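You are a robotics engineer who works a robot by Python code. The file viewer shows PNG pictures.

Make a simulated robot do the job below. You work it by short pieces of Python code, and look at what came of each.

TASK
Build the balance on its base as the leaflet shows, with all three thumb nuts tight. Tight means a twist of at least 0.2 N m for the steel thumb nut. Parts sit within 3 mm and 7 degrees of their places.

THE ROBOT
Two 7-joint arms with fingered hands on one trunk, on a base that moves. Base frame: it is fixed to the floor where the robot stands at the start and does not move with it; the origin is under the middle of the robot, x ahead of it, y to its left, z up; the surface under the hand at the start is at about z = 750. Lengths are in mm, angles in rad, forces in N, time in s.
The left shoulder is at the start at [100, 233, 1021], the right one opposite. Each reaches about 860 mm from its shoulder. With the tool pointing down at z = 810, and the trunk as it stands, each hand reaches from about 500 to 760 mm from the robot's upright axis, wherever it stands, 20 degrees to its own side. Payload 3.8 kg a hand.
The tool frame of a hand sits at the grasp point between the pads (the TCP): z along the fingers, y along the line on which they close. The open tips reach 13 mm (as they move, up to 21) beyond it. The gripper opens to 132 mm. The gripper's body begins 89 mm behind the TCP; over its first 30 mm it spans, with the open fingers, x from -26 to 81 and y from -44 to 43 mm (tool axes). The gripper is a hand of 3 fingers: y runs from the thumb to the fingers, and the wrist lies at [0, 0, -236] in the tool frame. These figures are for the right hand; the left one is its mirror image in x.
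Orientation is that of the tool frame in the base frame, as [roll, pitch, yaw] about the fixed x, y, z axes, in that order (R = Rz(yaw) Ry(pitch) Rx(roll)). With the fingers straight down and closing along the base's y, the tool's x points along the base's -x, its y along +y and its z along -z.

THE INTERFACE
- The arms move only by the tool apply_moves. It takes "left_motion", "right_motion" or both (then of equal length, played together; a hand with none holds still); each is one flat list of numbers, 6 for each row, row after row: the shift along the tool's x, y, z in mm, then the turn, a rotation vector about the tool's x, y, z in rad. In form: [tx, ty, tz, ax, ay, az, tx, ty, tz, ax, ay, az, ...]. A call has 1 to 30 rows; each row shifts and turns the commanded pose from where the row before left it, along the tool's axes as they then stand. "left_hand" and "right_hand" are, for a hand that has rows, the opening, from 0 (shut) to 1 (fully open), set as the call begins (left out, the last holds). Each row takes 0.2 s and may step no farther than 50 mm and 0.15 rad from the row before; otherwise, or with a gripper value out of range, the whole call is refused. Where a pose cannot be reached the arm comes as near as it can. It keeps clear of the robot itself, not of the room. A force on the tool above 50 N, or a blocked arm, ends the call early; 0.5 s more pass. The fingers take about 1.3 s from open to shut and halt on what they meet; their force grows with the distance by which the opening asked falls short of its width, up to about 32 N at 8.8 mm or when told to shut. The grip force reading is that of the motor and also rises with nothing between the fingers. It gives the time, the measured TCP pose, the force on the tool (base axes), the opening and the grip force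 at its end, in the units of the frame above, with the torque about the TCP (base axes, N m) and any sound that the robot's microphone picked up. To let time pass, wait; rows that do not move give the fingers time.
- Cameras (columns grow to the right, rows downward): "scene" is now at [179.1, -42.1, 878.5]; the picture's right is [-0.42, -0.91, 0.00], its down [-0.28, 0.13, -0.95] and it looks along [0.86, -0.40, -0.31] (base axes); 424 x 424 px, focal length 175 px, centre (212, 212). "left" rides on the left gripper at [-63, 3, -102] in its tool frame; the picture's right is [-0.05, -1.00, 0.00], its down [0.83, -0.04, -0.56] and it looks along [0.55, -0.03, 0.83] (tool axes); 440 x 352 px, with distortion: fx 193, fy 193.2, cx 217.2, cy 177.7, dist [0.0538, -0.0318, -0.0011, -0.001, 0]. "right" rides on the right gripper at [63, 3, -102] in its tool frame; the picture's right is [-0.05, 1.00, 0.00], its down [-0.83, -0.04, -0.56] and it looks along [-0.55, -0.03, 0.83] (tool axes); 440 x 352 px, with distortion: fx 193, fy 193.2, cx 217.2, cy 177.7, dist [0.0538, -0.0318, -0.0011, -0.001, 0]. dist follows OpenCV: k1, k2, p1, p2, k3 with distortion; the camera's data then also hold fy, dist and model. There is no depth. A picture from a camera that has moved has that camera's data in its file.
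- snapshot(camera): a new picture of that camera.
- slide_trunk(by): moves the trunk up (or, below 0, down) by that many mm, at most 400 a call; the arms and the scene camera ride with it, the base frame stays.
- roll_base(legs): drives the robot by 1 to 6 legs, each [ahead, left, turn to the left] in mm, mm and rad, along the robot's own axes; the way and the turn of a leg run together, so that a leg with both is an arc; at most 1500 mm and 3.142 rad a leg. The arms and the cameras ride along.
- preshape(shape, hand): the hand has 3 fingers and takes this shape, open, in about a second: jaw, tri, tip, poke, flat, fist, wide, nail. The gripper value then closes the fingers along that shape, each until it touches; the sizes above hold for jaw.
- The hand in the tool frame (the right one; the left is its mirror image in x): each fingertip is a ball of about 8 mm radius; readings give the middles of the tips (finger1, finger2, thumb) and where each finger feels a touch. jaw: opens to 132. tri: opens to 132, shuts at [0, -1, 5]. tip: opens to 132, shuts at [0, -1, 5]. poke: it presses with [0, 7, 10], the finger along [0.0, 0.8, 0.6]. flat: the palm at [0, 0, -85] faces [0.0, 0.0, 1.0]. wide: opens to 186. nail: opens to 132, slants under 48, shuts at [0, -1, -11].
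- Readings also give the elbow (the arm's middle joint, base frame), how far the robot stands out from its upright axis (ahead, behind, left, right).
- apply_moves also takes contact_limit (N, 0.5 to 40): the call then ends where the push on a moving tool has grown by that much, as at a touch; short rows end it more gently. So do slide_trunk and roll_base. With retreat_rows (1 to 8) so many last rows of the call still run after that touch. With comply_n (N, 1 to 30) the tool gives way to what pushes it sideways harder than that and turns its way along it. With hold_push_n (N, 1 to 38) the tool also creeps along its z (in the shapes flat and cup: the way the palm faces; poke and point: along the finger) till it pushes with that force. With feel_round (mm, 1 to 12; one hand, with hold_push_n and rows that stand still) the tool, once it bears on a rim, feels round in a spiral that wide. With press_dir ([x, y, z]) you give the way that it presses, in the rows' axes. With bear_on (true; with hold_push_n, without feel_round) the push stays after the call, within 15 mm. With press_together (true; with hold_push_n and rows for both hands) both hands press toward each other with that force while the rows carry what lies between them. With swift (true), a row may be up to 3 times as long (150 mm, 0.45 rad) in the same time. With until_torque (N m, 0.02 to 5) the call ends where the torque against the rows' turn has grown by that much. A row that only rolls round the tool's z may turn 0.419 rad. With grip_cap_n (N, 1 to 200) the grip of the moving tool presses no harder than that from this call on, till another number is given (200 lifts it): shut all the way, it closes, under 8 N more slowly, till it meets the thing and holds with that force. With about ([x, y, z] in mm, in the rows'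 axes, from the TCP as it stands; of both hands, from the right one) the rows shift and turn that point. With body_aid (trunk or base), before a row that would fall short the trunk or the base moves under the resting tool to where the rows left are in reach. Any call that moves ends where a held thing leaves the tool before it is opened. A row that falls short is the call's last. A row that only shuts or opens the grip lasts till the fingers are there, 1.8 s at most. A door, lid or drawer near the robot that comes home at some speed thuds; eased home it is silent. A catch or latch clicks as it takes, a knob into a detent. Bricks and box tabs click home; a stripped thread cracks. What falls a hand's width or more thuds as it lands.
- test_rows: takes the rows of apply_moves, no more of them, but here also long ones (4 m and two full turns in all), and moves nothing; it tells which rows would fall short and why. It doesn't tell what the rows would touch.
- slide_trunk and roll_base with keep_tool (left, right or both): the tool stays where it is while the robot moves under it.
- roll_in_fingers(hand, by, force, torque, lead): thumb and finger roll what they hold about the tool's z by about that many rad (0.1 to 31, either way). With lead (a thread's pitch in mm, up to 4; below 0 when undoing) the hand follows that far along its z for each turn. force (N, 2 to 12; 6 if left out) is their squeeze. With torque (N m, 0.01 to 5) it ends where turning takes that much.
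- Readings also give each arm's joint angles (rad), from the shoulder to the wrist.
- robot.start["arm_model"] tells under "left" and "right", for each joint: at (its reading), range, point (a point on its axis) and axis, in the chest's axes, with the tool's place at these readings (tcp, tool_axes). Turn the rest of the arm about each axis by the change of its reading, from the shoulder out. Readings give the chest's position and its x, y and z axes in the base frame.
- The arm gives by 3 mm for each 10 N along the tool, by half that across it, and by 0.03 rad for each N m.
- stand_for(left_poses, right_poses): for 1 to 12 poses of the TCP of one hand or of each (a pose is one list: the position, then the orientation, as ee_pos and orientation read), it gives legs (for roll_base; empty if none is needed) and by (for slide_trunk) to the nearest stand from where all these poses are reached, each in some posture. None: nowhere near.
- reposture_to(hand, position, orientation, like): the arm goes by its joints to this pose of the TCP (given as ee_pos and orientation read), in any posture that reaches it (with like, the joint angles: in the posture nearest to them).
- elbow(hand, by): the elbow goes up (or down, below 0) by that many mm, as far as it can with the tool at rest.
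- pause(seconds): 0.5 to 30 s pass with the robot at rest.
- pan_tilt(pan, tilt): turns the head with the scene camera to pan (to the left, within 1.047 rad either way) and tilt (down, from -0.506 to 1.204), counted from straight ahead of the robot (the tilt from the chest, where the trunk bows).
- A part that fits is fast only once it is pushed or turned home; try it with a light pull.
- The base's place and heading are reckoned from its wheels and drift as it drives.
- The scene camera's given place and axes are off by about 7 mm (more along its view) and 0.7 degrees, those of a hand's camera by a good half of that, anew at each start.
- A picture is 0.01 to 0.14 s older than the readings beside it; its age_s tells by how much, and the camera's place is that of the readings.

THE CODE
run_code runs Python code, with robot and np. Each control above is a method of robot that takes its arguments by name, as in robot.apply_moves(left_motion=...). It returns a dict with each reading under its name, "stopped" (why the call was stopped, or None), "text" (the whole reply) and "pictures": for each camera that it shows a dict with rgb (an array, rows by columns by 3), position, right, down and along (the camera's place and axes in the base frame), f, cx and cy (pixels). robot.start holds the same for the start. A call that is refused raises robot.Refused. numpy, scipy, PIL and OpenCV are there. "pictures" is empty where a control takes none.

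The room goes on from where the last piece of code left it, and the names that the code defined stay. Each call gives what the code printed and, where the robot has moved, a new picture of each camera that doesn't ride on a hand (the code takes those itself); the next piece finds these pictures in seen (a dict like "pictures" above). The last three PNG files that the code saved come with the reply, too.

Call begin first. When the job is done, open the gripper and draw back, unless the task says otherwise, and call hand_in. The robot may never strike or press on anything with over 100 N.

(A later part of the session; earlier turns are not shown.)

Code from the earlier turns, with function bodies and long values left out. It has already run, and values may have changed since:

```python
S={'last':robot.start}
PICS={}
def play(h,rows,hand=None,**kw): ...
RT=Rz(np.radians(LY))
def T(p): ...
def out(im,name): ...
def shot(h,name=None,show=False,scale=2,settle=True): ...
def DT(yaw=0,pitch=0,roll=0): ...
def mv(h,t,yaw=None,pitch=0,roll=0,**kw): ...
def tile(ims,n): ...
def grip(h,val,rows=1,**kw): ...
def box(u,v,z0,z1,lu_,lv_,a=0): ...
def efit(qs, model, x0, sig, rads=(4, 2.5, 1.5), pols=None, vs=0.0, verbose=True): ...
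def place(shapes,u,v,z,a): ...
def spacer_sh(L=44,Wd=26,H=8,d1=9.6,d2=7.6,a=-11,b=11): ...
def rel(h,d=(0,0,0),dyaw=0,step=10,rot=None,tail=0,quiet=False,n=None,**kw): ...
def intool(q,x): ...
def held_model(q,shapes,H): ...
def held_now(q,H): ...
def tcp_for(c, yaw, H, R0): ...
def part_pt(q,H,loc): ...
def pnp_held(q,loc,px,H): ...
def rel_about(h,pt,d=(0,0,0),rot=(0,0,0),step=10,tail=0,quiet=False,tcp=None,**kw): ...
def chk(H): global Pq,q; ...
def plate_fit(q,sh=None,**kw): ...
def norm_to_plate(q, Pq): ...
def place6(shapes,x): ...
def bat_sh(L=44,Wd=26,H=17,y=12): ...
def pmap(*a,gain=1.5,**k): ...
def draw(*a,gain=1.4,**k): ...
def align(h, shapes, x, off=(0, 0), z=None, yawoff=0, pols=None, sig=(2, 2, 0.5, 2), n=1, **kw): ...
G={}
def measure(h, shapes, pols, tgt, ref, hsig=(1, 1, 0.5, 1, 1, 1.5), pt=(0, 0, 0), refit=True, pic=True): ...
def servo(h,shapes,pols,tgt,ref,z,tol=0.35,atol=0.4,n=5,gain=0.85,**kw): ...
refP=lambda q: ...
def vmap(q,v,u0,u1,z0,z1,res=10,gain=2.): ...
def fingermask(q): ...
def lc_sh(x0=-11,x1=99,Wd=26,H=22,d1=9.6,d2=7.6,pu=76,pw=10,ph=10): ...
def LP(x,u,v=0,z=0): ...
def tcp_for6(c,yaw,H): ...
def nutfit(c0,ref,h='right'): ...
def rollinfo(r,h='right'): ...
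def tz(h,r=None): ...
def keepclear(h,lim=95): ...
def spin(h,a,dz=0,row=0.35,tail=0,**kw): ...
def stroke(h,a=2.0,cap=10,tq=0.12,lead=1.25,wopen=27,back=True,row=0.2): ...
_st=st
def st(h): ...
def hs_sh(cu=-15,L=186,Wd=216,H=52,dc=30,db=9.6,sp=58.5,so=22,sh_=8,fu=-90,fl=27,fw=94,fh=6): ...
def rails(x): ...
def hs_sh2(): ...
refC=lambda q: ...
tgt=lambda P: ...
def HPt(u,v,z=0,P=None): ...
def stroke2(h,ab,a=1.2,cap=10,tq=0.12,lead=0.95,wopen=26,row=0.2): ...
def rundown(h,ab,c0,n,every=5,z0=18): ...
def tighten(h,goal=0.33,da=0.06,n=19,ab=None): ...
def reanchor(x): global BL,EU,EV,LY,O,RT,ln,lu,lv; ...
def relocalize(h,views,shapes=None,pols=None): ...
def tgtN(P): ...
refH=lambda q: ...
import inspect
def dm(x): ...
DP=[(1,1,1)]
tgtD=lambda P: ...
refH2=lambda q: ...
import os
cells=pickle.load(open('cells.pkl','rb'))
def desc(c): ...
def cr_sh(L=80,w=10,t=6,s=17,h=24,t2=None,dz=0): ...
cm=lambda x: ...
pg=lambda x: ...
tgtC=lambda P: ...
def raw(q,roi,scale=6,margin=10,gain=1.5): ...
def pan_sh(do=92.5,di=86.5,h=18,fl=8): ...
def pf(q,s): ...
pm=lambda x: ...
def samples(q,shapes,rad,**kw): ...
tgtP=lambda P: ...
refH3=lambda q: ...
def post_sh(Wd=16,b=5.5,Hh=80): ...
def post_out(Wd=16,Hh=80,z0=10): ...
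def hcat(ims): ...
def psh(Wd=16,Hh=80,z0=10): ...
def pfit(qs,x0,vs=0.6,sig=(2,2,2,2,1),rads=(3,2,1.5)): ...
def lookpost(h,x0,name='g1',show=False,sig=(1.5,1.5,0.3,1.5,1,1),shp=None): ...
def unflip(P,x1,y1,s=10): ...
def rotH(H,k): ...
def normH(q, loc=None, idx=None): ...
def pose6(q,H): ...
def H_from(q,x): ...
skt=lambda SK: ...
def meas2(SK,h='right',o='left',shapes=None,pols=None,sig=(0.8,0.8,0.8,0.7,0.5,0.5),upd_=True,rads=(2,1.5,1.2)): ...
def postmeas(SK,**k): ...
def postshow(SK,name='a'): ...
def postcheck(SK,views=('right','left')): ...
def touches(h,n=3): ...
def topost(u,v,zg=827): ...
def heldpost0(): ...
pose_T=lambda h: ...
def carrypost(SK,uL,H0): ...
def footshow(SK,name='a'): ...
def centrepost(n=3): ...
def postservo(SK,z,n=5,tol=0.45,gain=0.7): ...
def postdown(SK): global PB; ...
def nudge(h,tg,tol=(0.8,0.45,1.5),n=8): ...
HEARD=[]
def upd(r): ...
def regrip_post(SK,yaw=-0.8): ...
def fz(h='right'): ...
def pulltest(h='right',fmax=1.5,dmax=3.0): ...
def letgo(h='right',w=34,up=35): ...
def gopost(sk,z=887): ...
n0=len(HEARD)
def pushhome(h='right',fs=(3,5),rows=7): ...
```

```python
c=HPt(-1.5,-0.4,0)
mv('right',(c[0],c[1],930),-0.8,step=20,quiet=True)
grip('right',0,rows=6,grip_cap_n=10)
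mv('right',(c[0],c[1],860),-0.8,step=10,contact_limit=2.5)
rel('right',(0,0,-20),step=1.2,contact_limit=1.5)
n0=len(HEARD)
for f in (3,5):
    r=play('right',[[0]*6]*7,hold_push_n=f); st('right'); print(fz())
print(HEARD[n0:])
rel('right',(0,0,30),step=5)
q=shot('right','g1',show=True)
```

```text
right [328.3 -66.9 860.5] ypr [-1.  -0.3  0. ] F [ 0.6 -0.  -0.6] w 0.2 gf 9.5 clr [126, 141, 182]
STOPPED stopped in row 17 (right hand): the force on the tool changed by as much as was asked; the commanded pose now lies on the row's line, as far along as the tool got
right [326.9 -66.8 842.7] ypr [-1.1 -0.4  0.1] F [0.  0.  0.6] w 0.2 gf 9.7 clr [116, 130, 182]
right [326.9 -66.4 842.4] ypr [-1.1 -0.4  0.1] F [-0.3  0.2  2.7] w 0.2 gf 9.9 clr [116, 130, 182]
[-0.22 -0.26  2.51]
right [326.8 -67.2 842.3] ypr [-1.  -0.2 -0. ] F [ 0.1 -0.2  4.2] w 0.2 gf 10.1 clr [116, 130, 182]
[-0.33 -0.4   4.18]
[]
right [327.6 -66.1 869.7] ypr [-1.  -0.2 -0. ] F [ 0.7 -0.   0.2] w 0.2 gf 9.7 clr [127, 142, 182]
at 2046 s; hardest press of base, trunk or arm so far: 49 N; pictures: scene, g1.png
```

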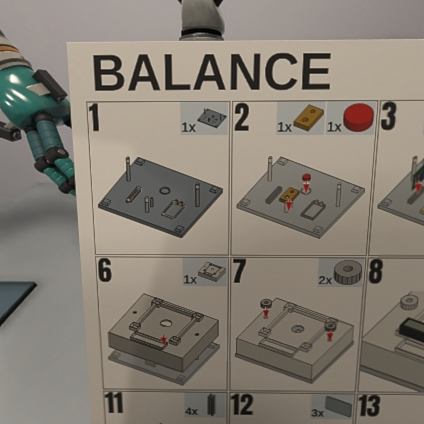

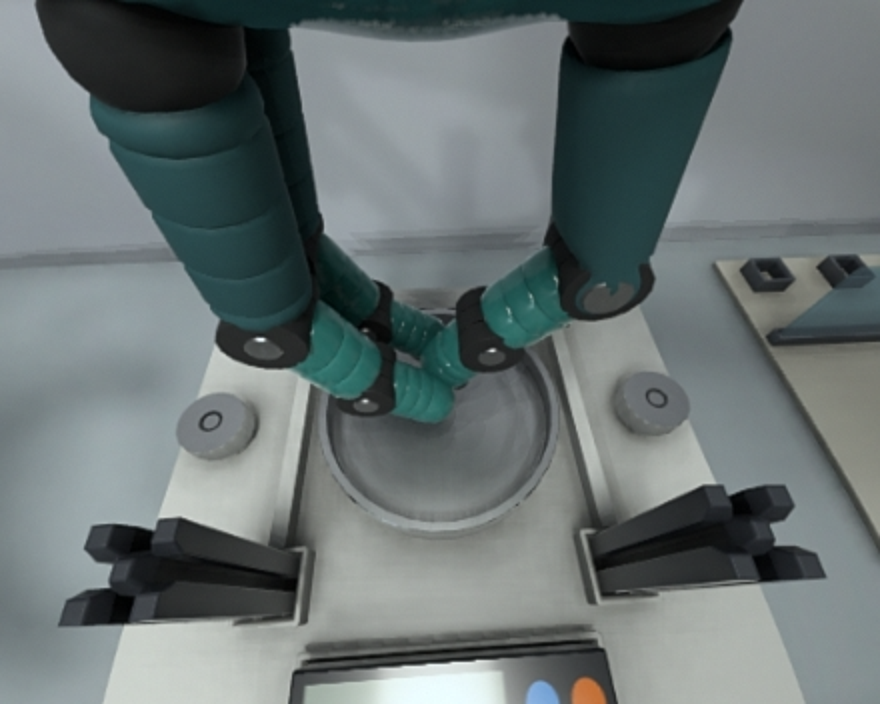

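```python
mv('right',(327,-66,935),step=15,quiet=True)
mv('left',(300,220,960),90,-10,quiet=True)
grip('right',38/132,rows=3)
c=HPt(-89.45,5,0)
mv('right',(c[0]+20,c[1],935),-90.8,step=15,quiet=True)
mv('right',(c[0],c[1],900),-90.8,step=10,contact_limit=3)
mv('right',(c[0],c[1],858),-90.8,step=8,contact_limit=2.5)
q=shot('right','g1',show=True); P=refH3(q); t=T(q['tcp'][0]); e=HPt(-89.8,5,0,P)-t; print(e)
```

```text
right [237.8 -60.2 898.4] ypr [-90.9   0.   -0.2] F [ 0.  -0.4  0. ] w 38.0 gf 0.2 clr [155, 157, 94]
right [239.6 -63.3 859.1] ypr [-90.9   0.   -0.2] F [ 0.1  0.8 -0.1] w 38.0 gf 0.1 clr [135, 128, 95]
[ -1.305   1.794 -42.272]
at 2060 s; hardest press of base, trunk or arm so far: 49 N; pictures: scene, g1.png
```

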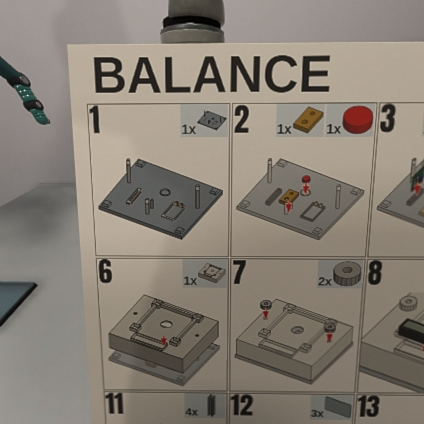

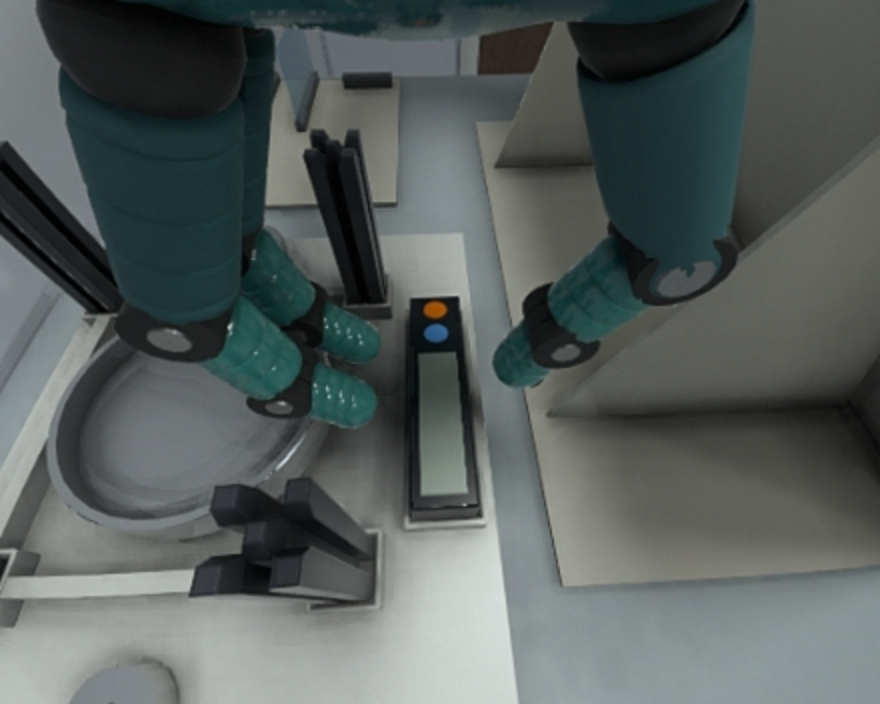

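```python
grip('right',30/132,rows=3)
rel('right',(e[0],e[1],-8),step=4,quiet=True,contact_limit=2.5)
q=shot('right','g1'); P=refH3(q); t=T(q['tcp'][0]); e=HPt(-89.8,5,21,P)-t; print(e)
rel('right',e,step=2,contact_limit=2)
grip('right',0,rows=5,grip_cap_n=5); grip('right',0,rows=3,grip_cap_n=12); st('right')
print(pushhome(fs=(3,6)))
q=shot('right','g1',show=True)
```

```text
[ -0.787  -0.174 -12.679]
right [238.8 -60.  838.3] ypr [-90.9   0.   -0.2] F [ 0.8  0.1 -0.7] w 30.9 gf 0.0 clr [124, 113, 93]
right [238.8 -59.9 838.3] ypr [-90.9  -0.   -0.1] F [-0.5 -0.2  0.4] w 18.1 gf 12.8 clr [124, 113, 93]
   | right_touch: [[11.1, 10.8, 5.2], [-11.4, 12.0, 5.5], [0.2, -10.7, 4.4]]
   >> 2068.2 heard: snap
right [238.5 -60.5 837.5] ypr [-90.8   0.1   0. ] F [-0.8 -0.6  3. ] w 18.5 gf 12.3 clr [124, 113, 93]
   | right_touch: [[11.2, 11.9, 4.5], [-12.2, 11.0, 5.6], [-0.5, -11.2, 4.2]]
   | heard: snap
[-0.49 -0.85  3.05]
True
at 2069 s; hardest press of base, trunk or arm so far: 49 N; pictures: scene, g1.png
```

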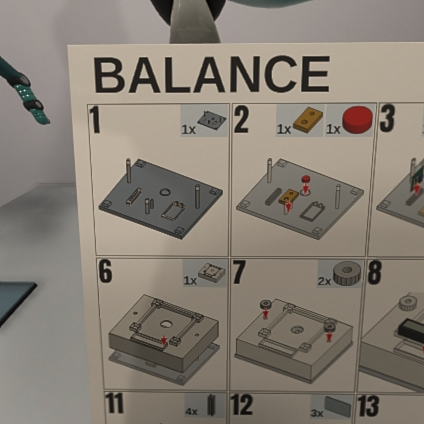

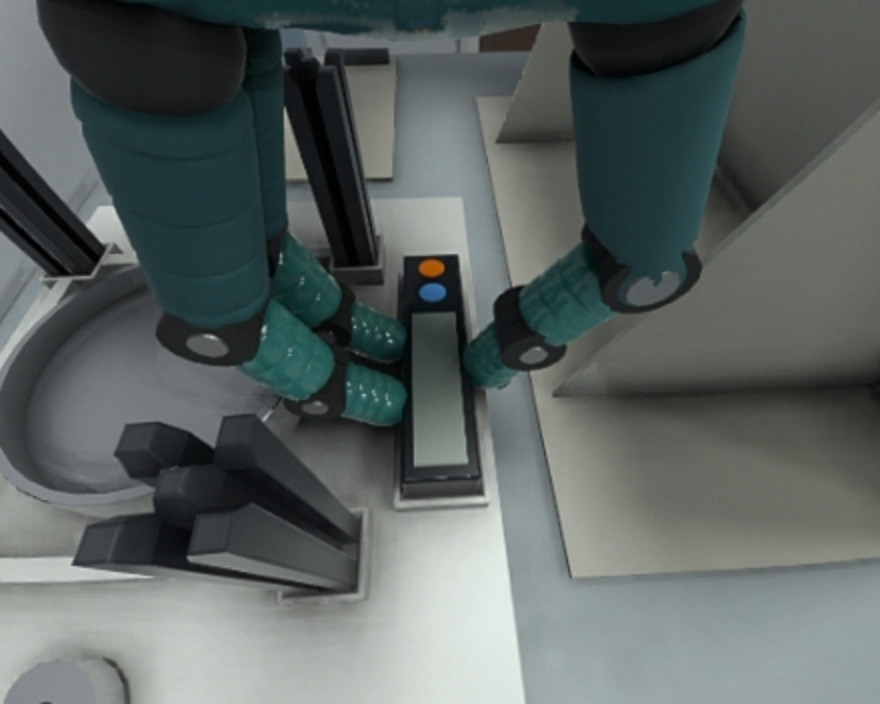

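```python
grip('right',30/132,rows=4); rel('right',(0,0,30),step=5,contact_limit=2.5,quiet=True)
mv('right',(255,-65,935),step=12,quiet=True); mv('right',(330,-200,950),-45)
import linecache
print(mv.__code__.co_filename, box.__code__.co_filename, bat_sh.__code__.co_filename, spacer_sh.__code__.co_filename, lc_sh.__code__.co_filename, pushhome.__code__.co_filename)
```

```text
right [ 329.6 -199.9  950.9] ypr [-44.9   0.1   0.1] F [ 0.1 -0.3 -0.1] w 29.7 gf 0.0 clr [167, 178, 187]
code36 code42 code69 code43 code84 code213
at 2076 s; hardest press of base, trunk or arm so far: 49 N; pictures: scene
```

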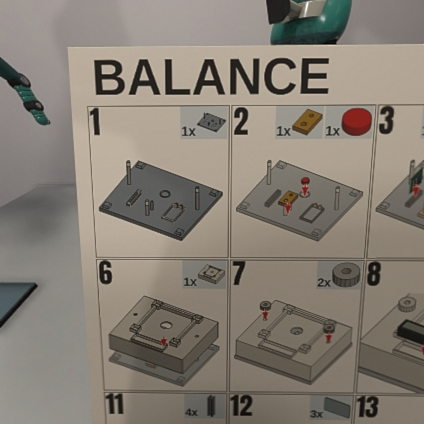

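```python
print(_st.__code__.co_filename, st.__code__.co_filename); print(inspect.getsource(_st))
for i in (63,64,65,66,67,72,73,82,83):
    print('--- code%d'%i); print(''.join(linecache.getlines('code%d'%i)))
out(tile([np.clip(cells[k],0,255).astype(np.uint8) for k in (1,2,3,4)],2),'a')
```

```text
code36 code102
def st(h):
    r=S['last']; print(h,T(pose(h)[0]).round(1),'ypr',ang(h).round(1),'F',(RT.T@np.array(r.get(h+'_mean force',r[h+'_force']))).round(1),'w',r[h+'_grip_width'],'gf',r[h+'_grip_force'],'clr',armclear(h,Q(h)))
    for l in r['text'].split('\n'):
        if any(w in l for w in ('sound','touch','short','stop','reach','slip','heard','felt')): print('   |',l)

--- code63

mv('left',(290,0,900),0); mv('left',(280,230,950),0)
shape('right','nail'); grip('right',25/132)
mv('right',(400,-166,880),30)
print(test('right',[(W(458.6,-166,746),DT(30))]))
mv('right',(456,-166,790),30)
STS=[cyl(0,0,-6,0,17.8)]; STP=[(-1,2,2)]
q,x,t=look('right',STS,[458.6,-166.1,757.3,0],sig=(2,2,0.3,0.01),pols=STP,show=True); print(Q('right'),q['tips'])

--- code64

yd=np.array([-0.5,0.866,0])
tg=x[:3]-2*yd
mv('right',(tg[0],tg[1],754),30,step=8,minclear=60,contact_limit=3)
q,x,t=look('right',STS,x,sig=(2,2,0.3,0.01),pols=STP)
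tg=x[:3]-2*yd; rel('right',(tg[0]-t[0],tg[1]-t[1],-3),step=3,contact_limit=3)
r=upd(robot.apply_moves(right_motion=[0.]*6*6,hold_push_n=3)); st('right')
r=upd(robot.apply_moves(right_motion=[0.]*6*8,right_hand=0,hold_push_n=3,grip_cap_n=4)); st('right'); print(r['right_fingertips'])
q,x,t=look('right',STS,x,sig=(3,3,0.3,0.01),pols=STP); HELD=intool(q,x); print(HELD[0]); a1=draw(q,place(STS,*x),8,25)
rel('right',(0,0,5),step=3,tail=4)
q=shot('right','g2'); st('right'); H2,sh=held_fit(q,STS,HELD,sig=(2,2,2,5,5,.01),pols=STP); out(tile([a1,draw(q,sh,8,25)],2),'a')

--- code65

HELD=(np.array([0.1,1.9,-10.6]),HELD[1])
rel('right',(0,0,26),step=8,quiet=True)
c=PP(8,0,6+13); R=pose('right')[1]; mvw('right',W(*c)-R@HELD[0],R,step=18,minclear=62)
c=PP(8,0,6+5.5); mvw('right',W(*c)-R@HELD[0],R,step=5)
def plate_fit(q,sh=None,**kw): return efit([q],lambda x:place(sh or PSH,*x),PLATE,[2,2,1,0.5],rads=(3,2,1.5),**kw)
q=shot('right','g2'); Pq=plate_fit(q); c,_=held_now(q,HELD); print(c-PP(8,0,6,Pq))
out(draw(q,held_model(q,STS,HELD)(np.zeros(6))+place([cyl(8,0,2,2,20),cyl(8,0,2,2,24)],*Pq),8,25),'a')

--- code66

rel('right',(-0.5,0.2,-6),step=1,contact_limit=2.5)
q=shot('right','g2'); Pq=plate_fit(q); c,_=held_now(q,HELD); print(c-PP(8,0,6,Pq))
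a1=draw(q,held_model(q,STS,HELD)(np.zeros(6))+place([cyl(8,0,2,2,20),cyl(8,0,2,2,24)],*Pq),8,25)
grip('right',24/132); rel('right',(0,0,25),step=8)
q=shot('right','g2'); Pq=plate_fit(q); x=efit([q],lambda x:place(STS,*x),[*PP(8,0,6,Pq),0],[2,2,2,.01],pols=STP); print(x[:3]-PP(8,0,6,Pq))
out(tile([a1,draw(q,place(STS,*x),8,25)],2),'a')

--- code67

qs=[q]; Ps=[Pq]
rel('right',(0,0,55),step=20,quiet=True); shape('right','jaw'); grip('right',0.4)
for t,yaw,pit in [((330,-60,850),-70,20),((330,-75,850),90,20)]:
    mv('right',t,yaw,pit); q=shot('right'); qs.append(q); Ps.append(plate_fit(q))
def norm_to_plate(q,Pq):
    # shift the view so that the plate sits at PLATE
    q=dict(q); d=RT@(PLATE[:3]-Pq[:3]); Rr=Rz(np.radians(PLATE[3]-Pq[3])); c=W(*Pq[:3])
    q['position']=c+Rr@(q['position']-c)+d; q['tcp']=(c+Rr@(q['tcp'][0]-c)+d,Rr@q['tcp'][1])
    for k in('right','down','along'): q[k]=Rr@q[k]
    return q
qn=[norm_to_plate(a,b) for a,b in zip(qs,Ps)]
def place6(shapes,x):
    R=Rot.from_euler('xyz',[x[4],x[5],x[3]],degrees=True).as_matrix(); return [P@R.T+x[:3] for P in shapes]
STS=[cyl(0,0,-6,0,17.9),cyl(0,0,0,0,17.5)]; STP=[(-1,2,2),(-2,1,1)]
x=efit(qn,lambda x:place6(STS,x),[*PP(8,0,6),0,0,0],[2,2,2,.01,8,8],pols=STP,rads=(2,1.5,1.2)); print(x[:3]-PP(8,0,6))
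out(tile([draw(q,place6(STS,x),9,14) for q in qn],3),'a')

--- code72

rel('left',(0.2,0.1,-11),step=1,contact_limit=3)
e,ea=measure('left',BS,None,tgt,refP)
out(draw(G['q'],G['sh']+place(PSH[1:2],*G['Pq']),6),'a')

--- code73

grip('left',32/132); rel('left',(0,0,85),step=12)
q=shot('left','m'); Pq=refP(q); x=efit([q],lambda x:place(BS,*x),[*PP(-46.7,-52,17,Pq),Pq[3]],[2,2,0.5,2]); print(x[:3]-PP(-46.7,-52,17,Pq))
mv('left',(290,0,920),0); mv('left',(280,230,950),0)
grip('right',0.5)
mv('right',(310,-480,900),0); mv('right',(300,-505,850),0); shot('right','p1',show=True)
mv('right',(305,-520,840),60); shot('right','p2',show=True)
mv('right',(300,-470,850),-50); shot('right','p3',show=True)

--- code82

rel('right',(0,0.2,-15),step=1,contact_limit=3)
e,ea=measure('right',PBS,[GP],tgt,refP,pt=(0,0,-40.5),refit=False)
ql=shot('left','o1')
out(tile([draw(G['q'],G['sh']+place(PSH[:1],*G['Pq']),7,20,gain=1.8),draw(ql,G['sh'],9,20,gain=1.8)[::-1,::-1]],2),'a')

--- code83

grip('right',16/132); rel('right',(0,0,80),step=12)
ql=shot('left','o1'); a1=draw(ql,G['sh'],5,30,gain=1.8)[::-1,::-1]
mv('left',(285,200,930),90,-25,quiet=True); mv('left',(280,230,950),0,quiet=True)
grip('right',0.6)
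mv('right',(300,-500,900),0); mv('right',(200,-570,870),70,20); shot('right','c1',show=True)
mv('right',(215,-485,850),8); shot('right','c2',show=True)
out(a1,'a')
at 2076 s; hardest press of base, trunk or arm so far: 49 N; pictures: a.png
```

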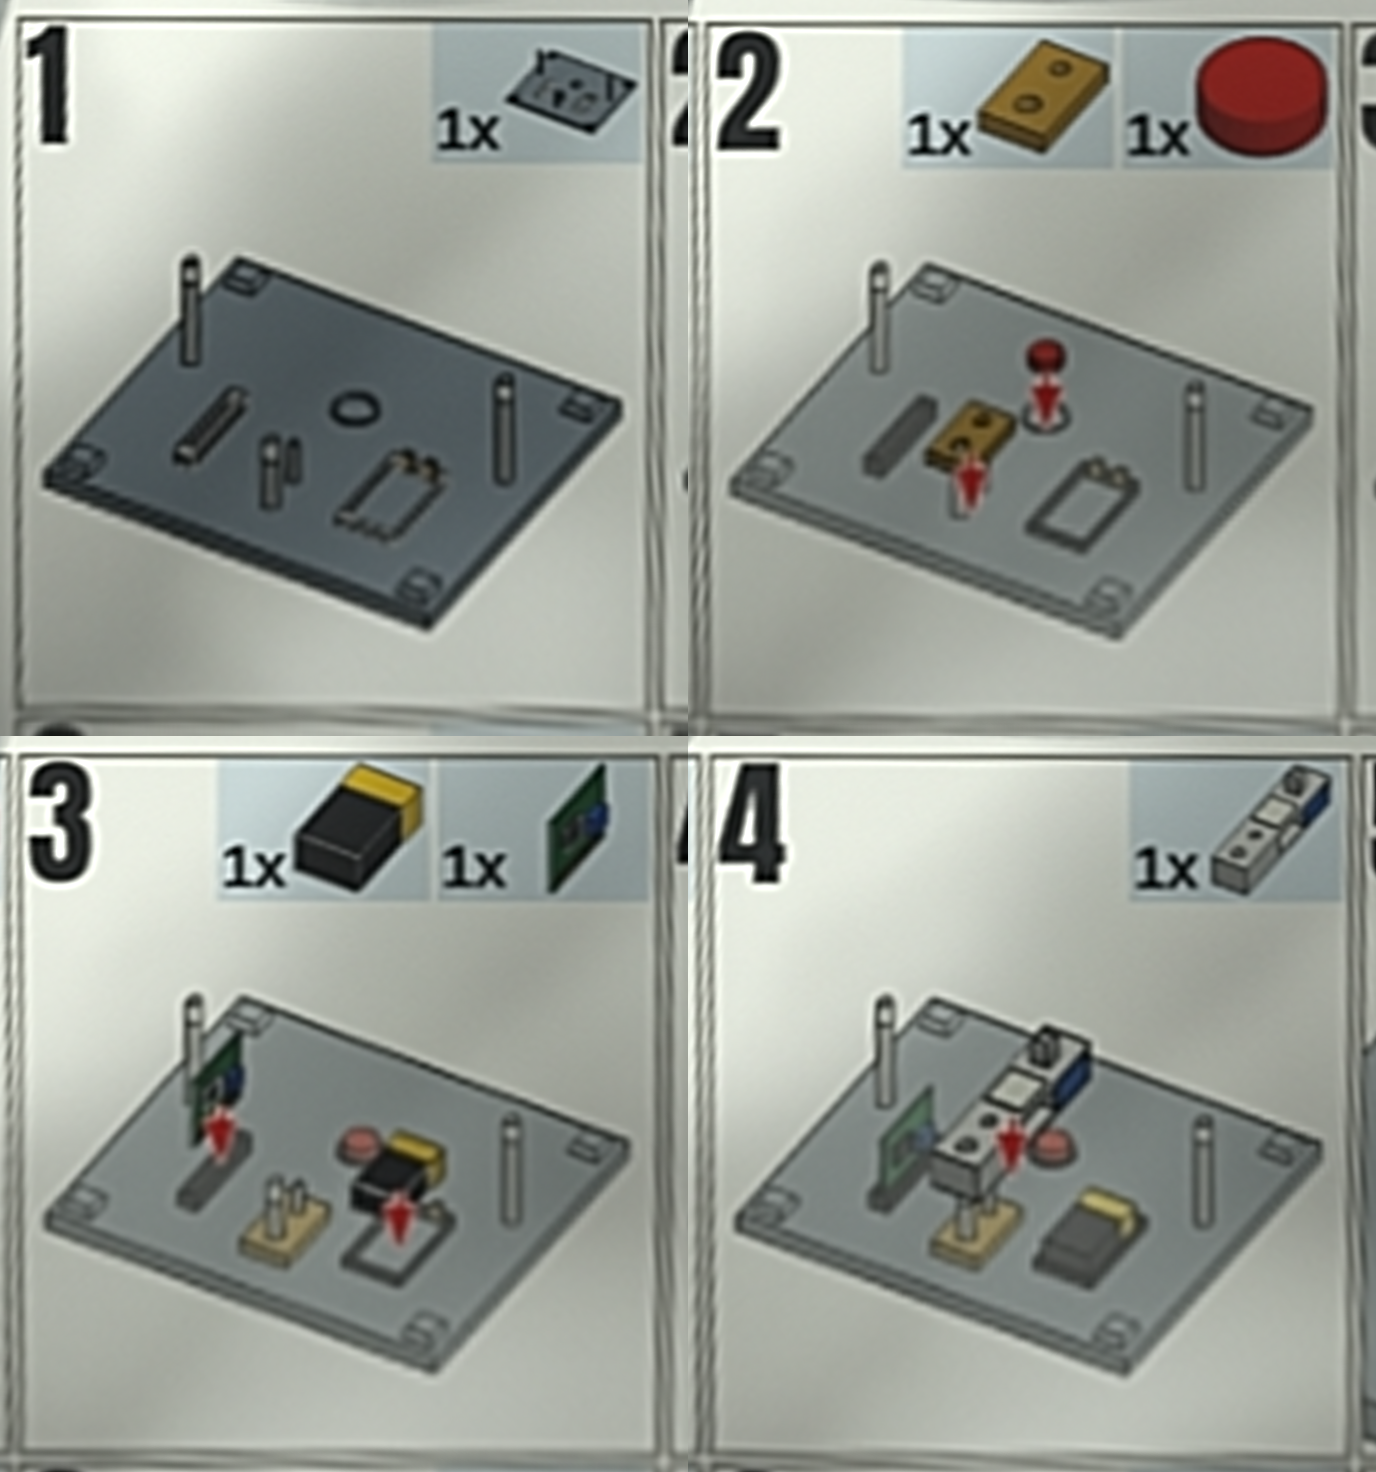

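```python
n=os.path.getsize('printed.txt'); print('size of my printed output',n)
if n>2000:
    L=open('printed.txt').read().split('\n')
    for i,l in enumerate(L):
        if 'heard' in l and len(l)<80: print(i,L[max(0,i-2)][:110],'|',l)
```

```text
size of my printed output 0
at 2076 s; hardest press of base, trunk or arm so far: 49 N; pictures: none, as the robot has not moved
```

```python
mv('right',(350,-300,980),-20,quiet=True)
grip('left',80/132,rows=3)
mv('left',(270,100,960),88.8,quiet=True)
mv('left',(241.7,-65.8,950),88.8,step=20,quiet=True)
mv('left',(241.7,-65.8,925),88.8,step=10,contact_limit=3)
res=[]
for k in range(2):
    q1=shot('left','g1',show=(k==0)); P=refH3(q1)
    xd=efit([q1],lambda x:place([box(0,0,6.5,20,21.8,88)],*x),[*HPt(-89.45,0,0,P),P[3]],[1,1,0.3,1],rads=(2.5,1.5),pols=DP); print(xd[:3]-HPt(-89.45,0,0,P),xd[3]-P[3])
    if k==0: mv('left',(241.7,-120,925),88.8,step=15,contact_limit=3)
out(hcat([raw(q1,place([box(-89.45,0,0,20,30,98)],*P)[0],7,6,gain=1.1),draw(q1,place([box(0,0,6.5,20,21.8,88)],*xd),7,14,gain=1.1)]),'a')
mv('left',(260,-60,960),88.8,quiet=True); mv('left',(300,200,960),90,quiet=True)
print([(k,T(PICS[k]['tcp'][0]).round(0),PICS[k].get('hand')) for k in ['w1','w2','t1','t2','h1','h2','h3','c1','c2','o2','p1']])
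```

```text
left [243.3 -65.2 924.4] ypr [88.6 -0.2 -0.3] F [-0.3  0.3 -0.7] w 80.6 gf 0.1 clr [268, 180, 97]
fit [238.1  -64.33 817.73  -0.45] sd [0.08 0.12 0.24 0.17] n [126] rms 0.30 
[-0.766  1.587  0.16 ] 0.31278472573286425
left [ 241.  -121.1  926.7] ypr [89.  -0.3  0.1] F [ 0.1  0.3 -0.1] w 80.6 gf 0.1 clr [240, 182, 96]
fit [239.29 -66.35 817.61  -0.79] sd [0.06 0.16 0.25 0.16] n [112] rms 0.29 
[ 0.646 -0.113  0.041] 0.09391982016824241
[('w1', array([ 403., -560.,  922.]), 'right'), ('w2', array([ 400., -599.,  899.]), 'right'), ('t1', array([200., 122., 861.]), 'left'), ('t2', array([183., 119., 830.]), 'left'), ('h1', array([339., 215., 919.]), 'left'), ('h2', array([340., 230., 901.]), 'left'), ('h3', array([329., 216., 900.]), 'left'), ('c1', array([ 199., -569.,  871.]), 'right'), ('c2', array([ 212., -485.,  851.]), 'right'), ('o2', array([ 299., -284.,  844.]), 'right'), ('p1', array([ 300., -505.,  850.]), 'right')]
at 2092 s; hardest press of base, trunk or arm so far: 49 N; pictures: scene, g1.png, a.png
```

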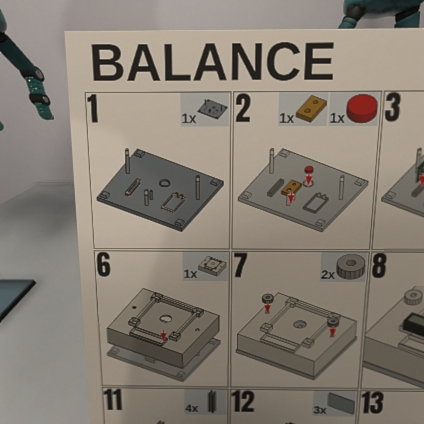

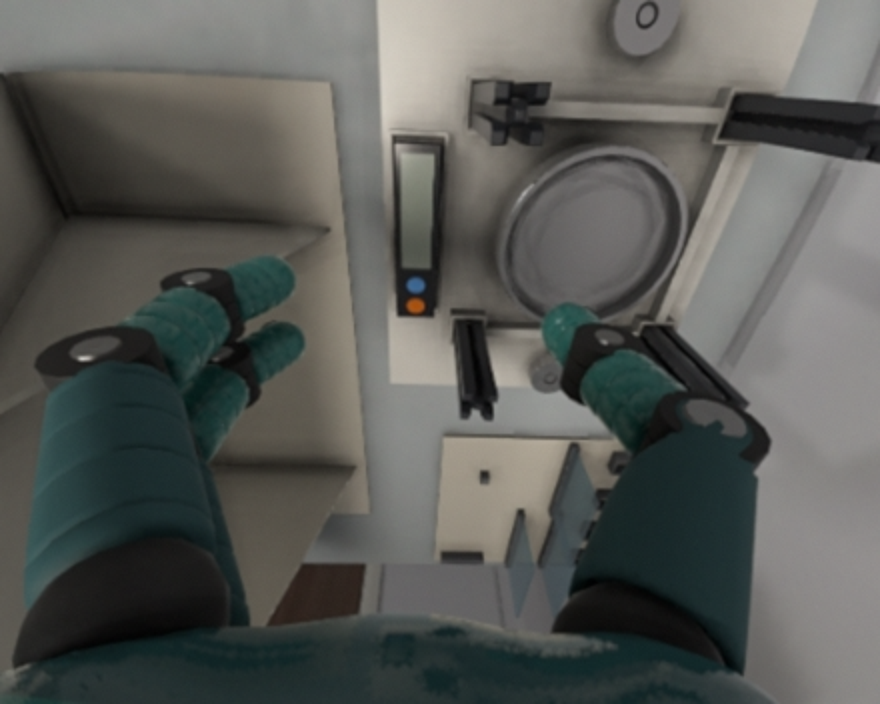

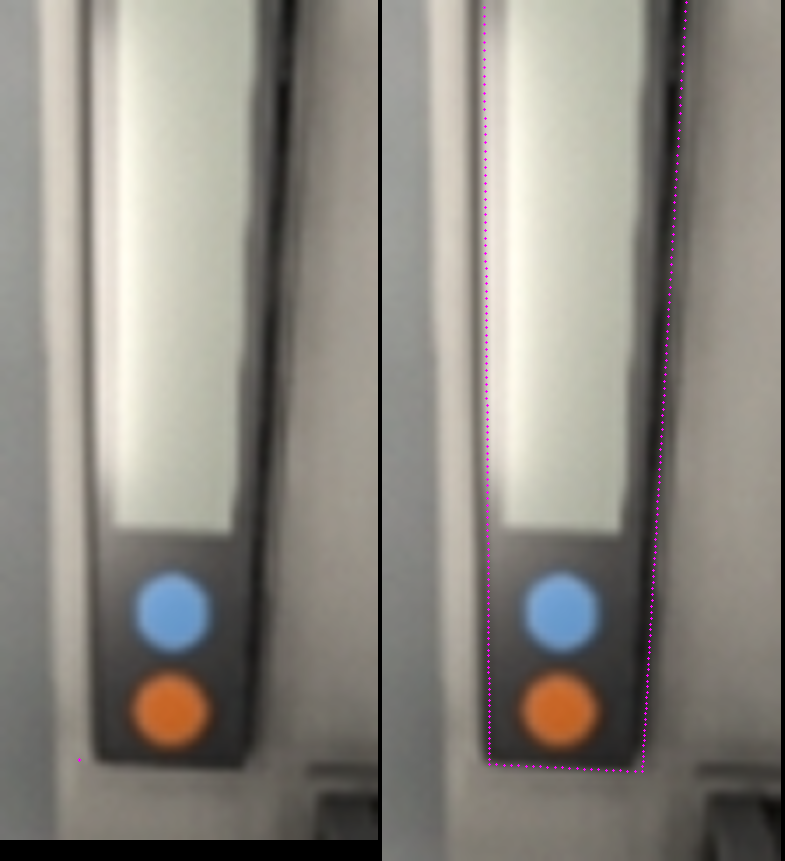

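```python
grip('right',60/132,rows=3)
mv('right',(330,-350,870),0,step=25,quiet=True); q=shot('right','v1',show=True)
mv('right',(300,-455,850),0,step=20,contact_limit=4,quiet=True); q=shot('right','v2',show=True)
mv('right',(380,-380,880),-45,step=20,quiet=True)
mv('right',(400,-350,862),-90,step=15,contact_limit=3); q=shot('right','v3',show=True)
```

```text
right [ 400.5 -350.   862.1] ypr [-89.7   0.3  -0. ] F [0.  0.6 0.4] w 59.2 gf 0.0 clr [143, 141, 254]
at 2105 s; hardest press of base, trunk or arm so far: 49 N; pictures: scene, v1.png, v2.png, v3.png
```

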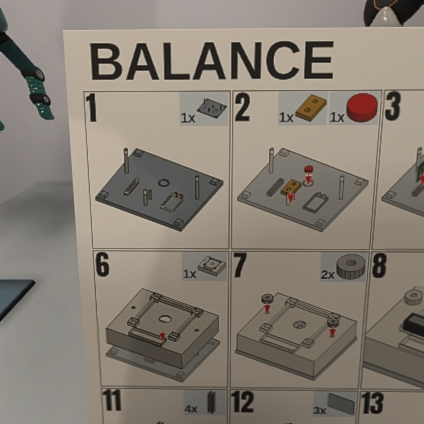

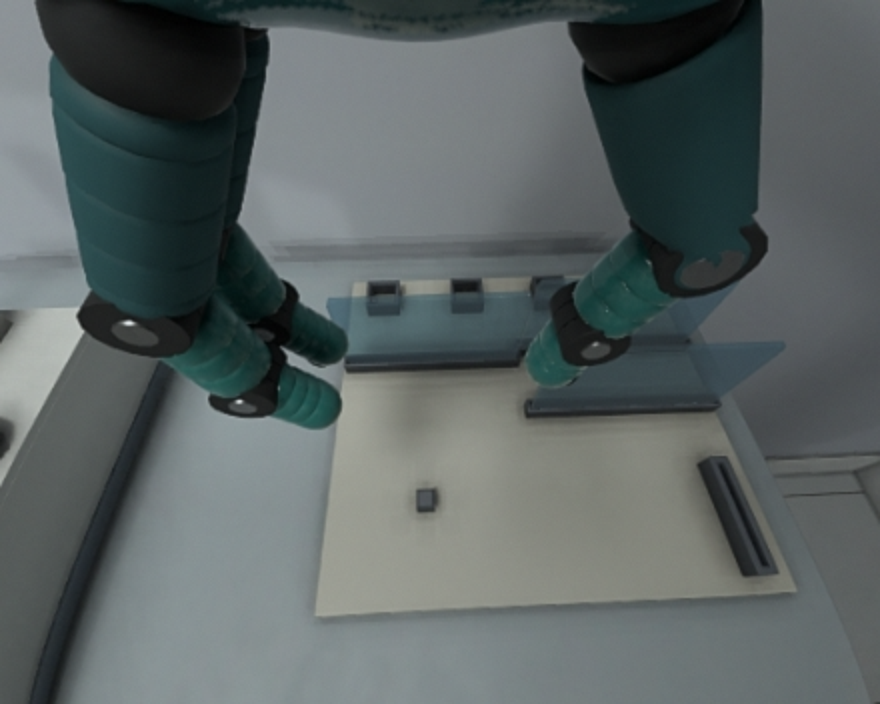

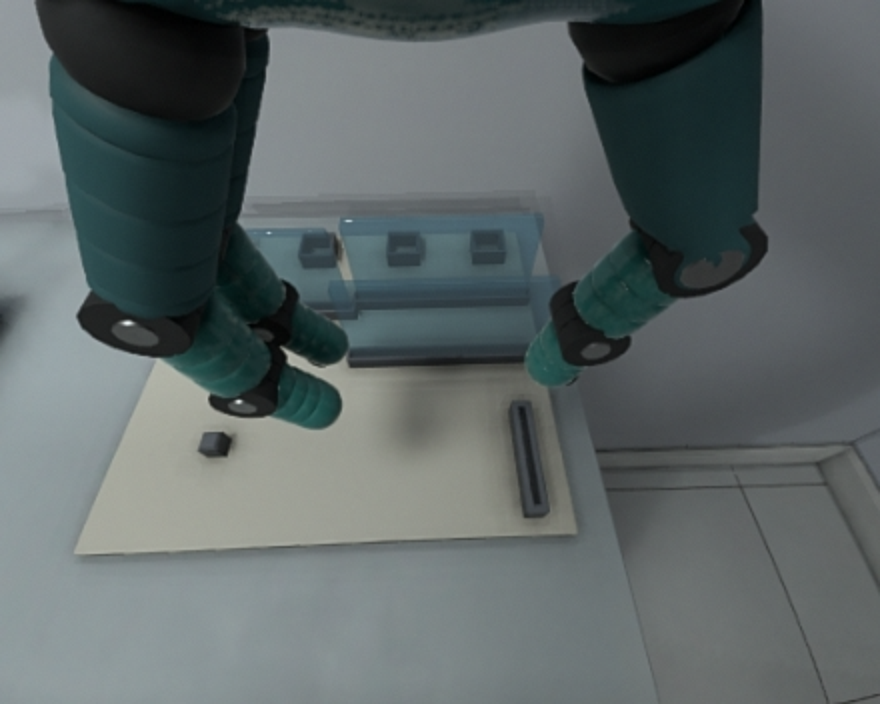

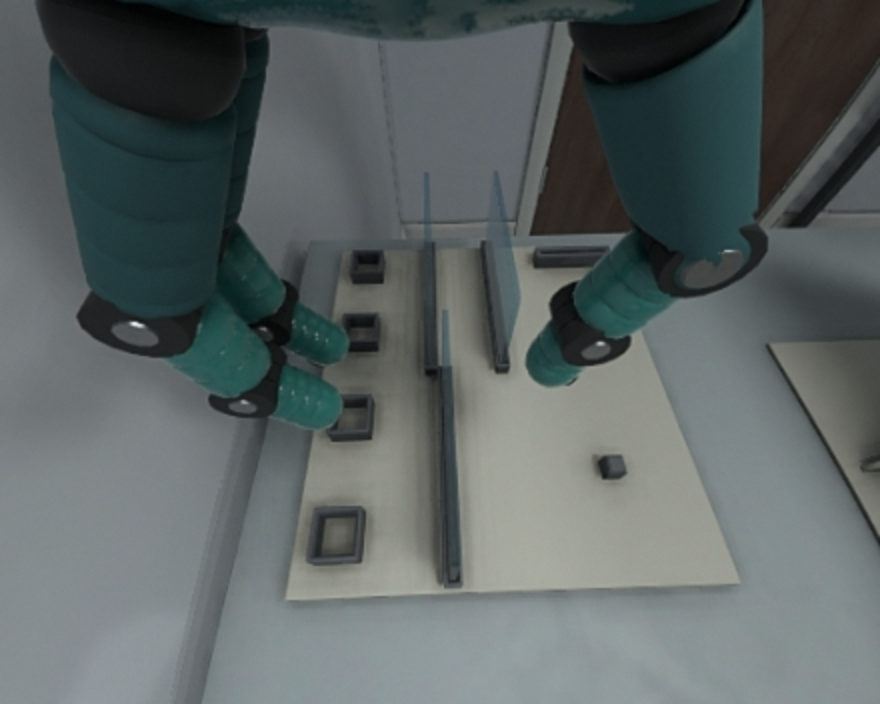

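```python
GPOL=[(1,0,-0.6)]
def pane_sh(L=108,t=3,Hh=69,z0=9): return [box(0,0,-Hh+z0,0,t,L)]
qs=[PICS[n] for n in ('v1','v2','v3','u2','u3')]
PN=[]
for x0 in [(396,-348.5,826),(402,-460,826),(358,-458,826)]:
    x=efit(qs,lambda x:place6(pane_sh(x[6],x[7]),x[:6]),[*x0,-0.8,0,0,108,3],[3,3,2,1,0.1,1,3,0.5],rads=(5,3,2,1.5),pols=GPOL,vs=0.5); PN.append(x)
sh=[place6(pane_sh(x[6],x[7]),x[:6])[0] for x in PN]
out(np.vstack([np.pad(a,((0,4),(0,1500-a.shape[1]),(0,0))) for a in [draw(PICS['v1'],sh,5,10,gain=1.4),draw(PICS['v2'],sh,5,10,gain=1.4)]]),'a')
out(hcat([draw(PICS[n],sh,4,10,gain=1.4) for n in ('v3','u2','u3')]),'b')
```

```text
fit [ 395.67 -348.61  825.39   -0.77   -0.01    0.38  107.42    3.1 ] sd [0.24 0.34 0.44 0.07 0.08 0.3  0.65 0.22] n [69, 45, 129, 133, 94] rms 0.12 [-0.1 -0.1 -0.1  0.2 -0.2  0.2  0.1  0.1 -0.  -0.1  0.1 -0.1 -0.1  0.1 -0. ]
fit [ 401.86 -461.01  825.73   -0.85   -0.      1.48  106.81    3.21] sd [0.3  0.42 0.56 0.18 0.08 0.32 0.56 0.32] n [49, 104, 100, 91, 83] rms 0.12 [ 0.2  0.1  0.  -0.1 -0.1 -0.  -0.2  0.  -0.   0.2 -0.  -0.  -0.1 -0.   0. ]
fit [ 355.87 -466.19  819.9    -0.73   -0.02    1.1   106.03    3.24] sd [0.32 0.94 0.63 0.18 0.08 0.42 1.56 0.34] n [68, 55, 79, 47, 73] rms 0.19 [-0.4  0.  -0.2 -0.4  0.  -0.2  0.9 -0.2 -0.1 -0.1 -0.   0.1 -0.1 -0.   0.1]
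at 2105 s; hardest press of base, trunk or arm so far: 49 N; pictures: a.png, b.png
```

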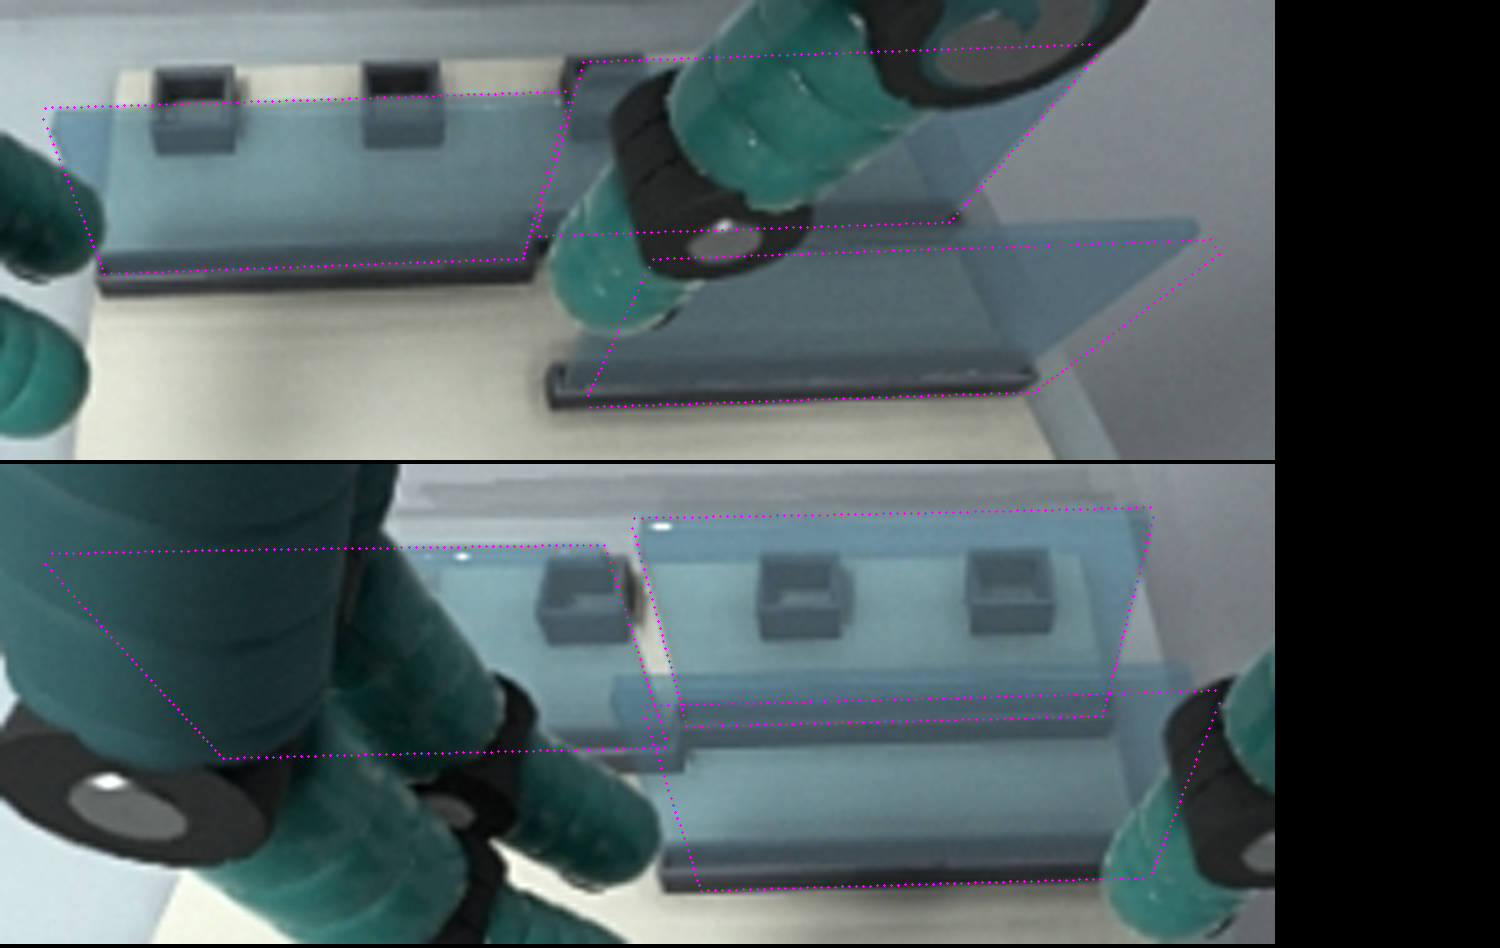

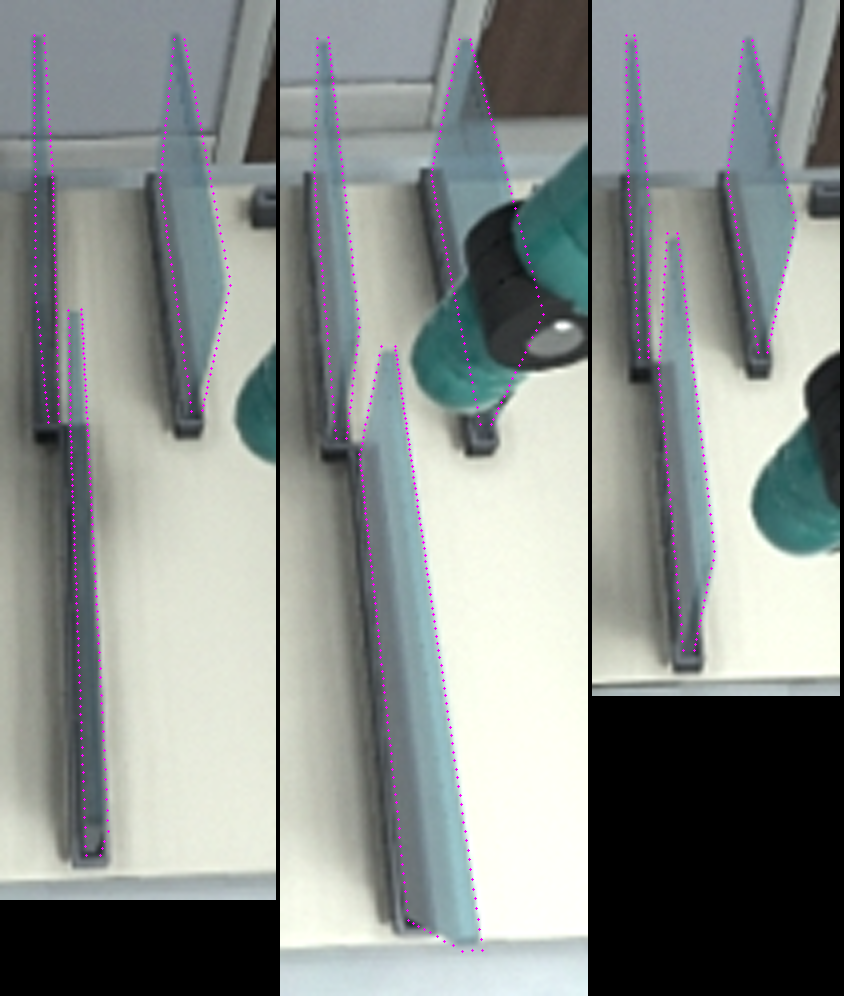

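```python
PNS=pane_sh(107.2,3.1,68.5,9); PNF=pane_sh(107.2,3.1,68.5,0)
x=efit(qs,lambda x:place6(PNS,x),[357.5,-459.5,825.5,-0.8,0,0],[3,3,0.3,1,0.1,1],rads=(4,3,2,1.5),pols=GPOL,vs=0.5); PN[2]=x
print((RT.T@DT(-90,0,4))[:,1],(RT.T@DT(-90,0,-4))[:,1])
ROLL=4 if (RT.T@DT(-90,0,4))[2,1]>0 else -4; print(ROLL)
def topane(x0,depth=5.0):
    grip('right',22/132,rows=3)
    mv('right',(x0[0],x0[1],875),-90+x0[3],0,ROLL,step=20,quiet=True)
    mv('right',(x0[0],x0[1],848),-90+x0[3],0,ROLL,step=8,contact_limit=2.5,quiet=True)
    q=shot('right','g1'); x=efit([q],lambda x:place6(PNS,x),x0[:6],[2,0.5,0.3,1,0.05,0.7],rads=(3,2,1.5),pols=GPOL); t=T(q['tcp'][0])
    rel('right',(x[0]-t[0],x[1]-t[1],x[2]-depth-t[2]),step=4,contact_limit=2)
    nudge('right',(x[0],x[1],x[2]-depth),tol=(0.6,1.2,1.2),n=4)
    q=shot('right','g1'); x=efit([q],lambda x:place6(PNS,x),x[:6],[2,0.5,0.3,1,0.05,0.7],rads=(3,2,1.5),pols=GPOL); t=T(q['tcp'][0]); print('part-tcp',(x[:3]-t).round(2))
    out(draw(q,place6(PNS,x),4,30,gain=1.4),'a'); return q,x
q,x=topane(PN[0])
```

```text
fit [ 358.03 -460.04  825.46   -0.93    0.      0.14] sd [0.25 0.48 0.23 0.17 0.08 0.33] n [69, 29, 84, 54, 78] rms 0.11 [-0.1 -0.  -0.1  0.   0.   0.   0.5 -0.2  0.   0.   0.  -0.  -0.4  0.2 -0.1]
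[0.998 0.    0.07 ] [ 0.998  0.    -0.07 ]
4
fit [ 393.74 -348.56  825.39   -0.81   -0.01    1.23] sd [0.55 0.41 0.25 0.18 0.04 0.53] n [157] rms 0.19 
right [ 394.1 -347.9  820.1] ypr [-91.   -0.2   4. ] F [-0.2 -0.1 -0.2] w 22.4 gf 0.1 clr [136, 119, 233]
nudge 0 [ 393.9  -348.07  820.2 ]
fit [ 393.81 -348.57  825.39   -0.61   -0.01    1.5 ] sd [0.55 0.41 0.25 0.17 0.04 0.53] n [122] rms 0.14 
part-tcp [ 0.03 -0.27  5.37]
at 2112 s; hardest press of base, trunk or arm so far: 49 N; pictures: scene, a.png
```

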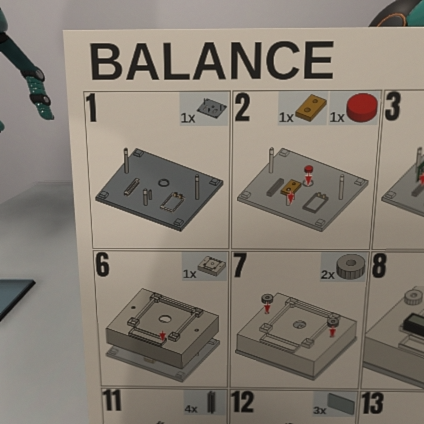

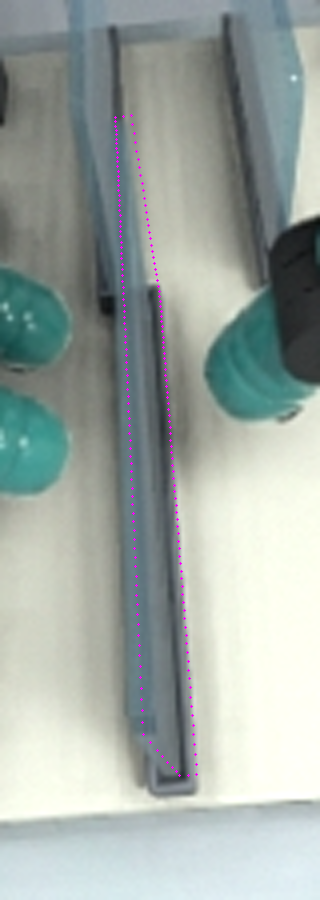

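```python
x=PN[0][:6].copy()
nudge('right',(x[0],x[1],x[2]-5),tol=(0.6,1.2,1.2),n=5)
grip('right',0,rows=6,grip_cap_n=6); st('right'); print(S['last']['right_fingertips'])
grip('right',0,rows=3,grip_cap_n=12); st('right'); print(touches('right',2),S['last']['right_fingertips'])
q=shot('right','g1'); G['H']=H_from(q,np.r_[x[:4],0,0]); print(G['H'][0])
rel('right',(0,0,16),step=2,contact_limit=4)
q2=shot('right','g2'); print(touches('right',2),S['last']['right_fingertips'])
out(hcat([draw(q,place6(PNS,x),4,30,gain=1.4),draw(q2,held_model(q2,PNF,G['H'])(np.zeros(6)),4,30,gain=1.4)]),'a')
```

```text
nudge 1 [ 396.01 -348.25  820.5 ]
right [ 395.9 -348.4  820.4] ypr [-91.   -0.2   4. ] F [ 0.1 -0.2  0.2] w 0.0 gf 5.8 clr [135, 120, 235]
   | right_touch: [[11.3, 2.4, 4.6], [-11.7, 1.8, 4.1], [0.3, -2.1, 5.5]]
[[12.9, 8.4, 5.0], [-12.6, 9.3, 5.2], [0.8, -8.2, 3.8]]
right [ 395.9 -348.4  820.4] ypr [-91.   -0.2   4. ] F [-0.  -0.1 -0.1] w 0.0 gf 11.8 clr [135, 119, 235]
   | right_touch: [[10.6, 1.7, 4.8], [-12.2, 2.3, 3.9], [0.1, -1.0, 5.2]]
[[ 11.     1.95   4.8 ]
 [-12.4    1.9    3.7 ]
 [ -0.25  -0.8    4.85]] [[12.9, 8.4, 5.0], [-11.5, 8.5, 5.3], [0.0, -7.0, 3.3]]
[ 0.139 -0.203 -5.3  ]
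right [ 395.4 -348.   835.6] ypr [-91.   -0.1   4. ] F [-0.3  0.3 -0.5] w 0.0 gf 11.8 clr [144, 130, 235]
   | right_touch: [[10.6, 1.6, 5.0], [-12.4, 2.9, 4.0], [0.1, -1.1, 4.5]]
[[ 11.15   1.85   4.95]
 [-11.65   3.05   4.45]
 [  0.35  -0.9    4.85]] [[12.1, 7.3, 5.9], [-11.5, 8.5, 5.3], [0.0, -7.0, 3.3]]
at 2121 s; hardest press of base, trunk or arm so far: 49 N; pictures: scene, a.png
```

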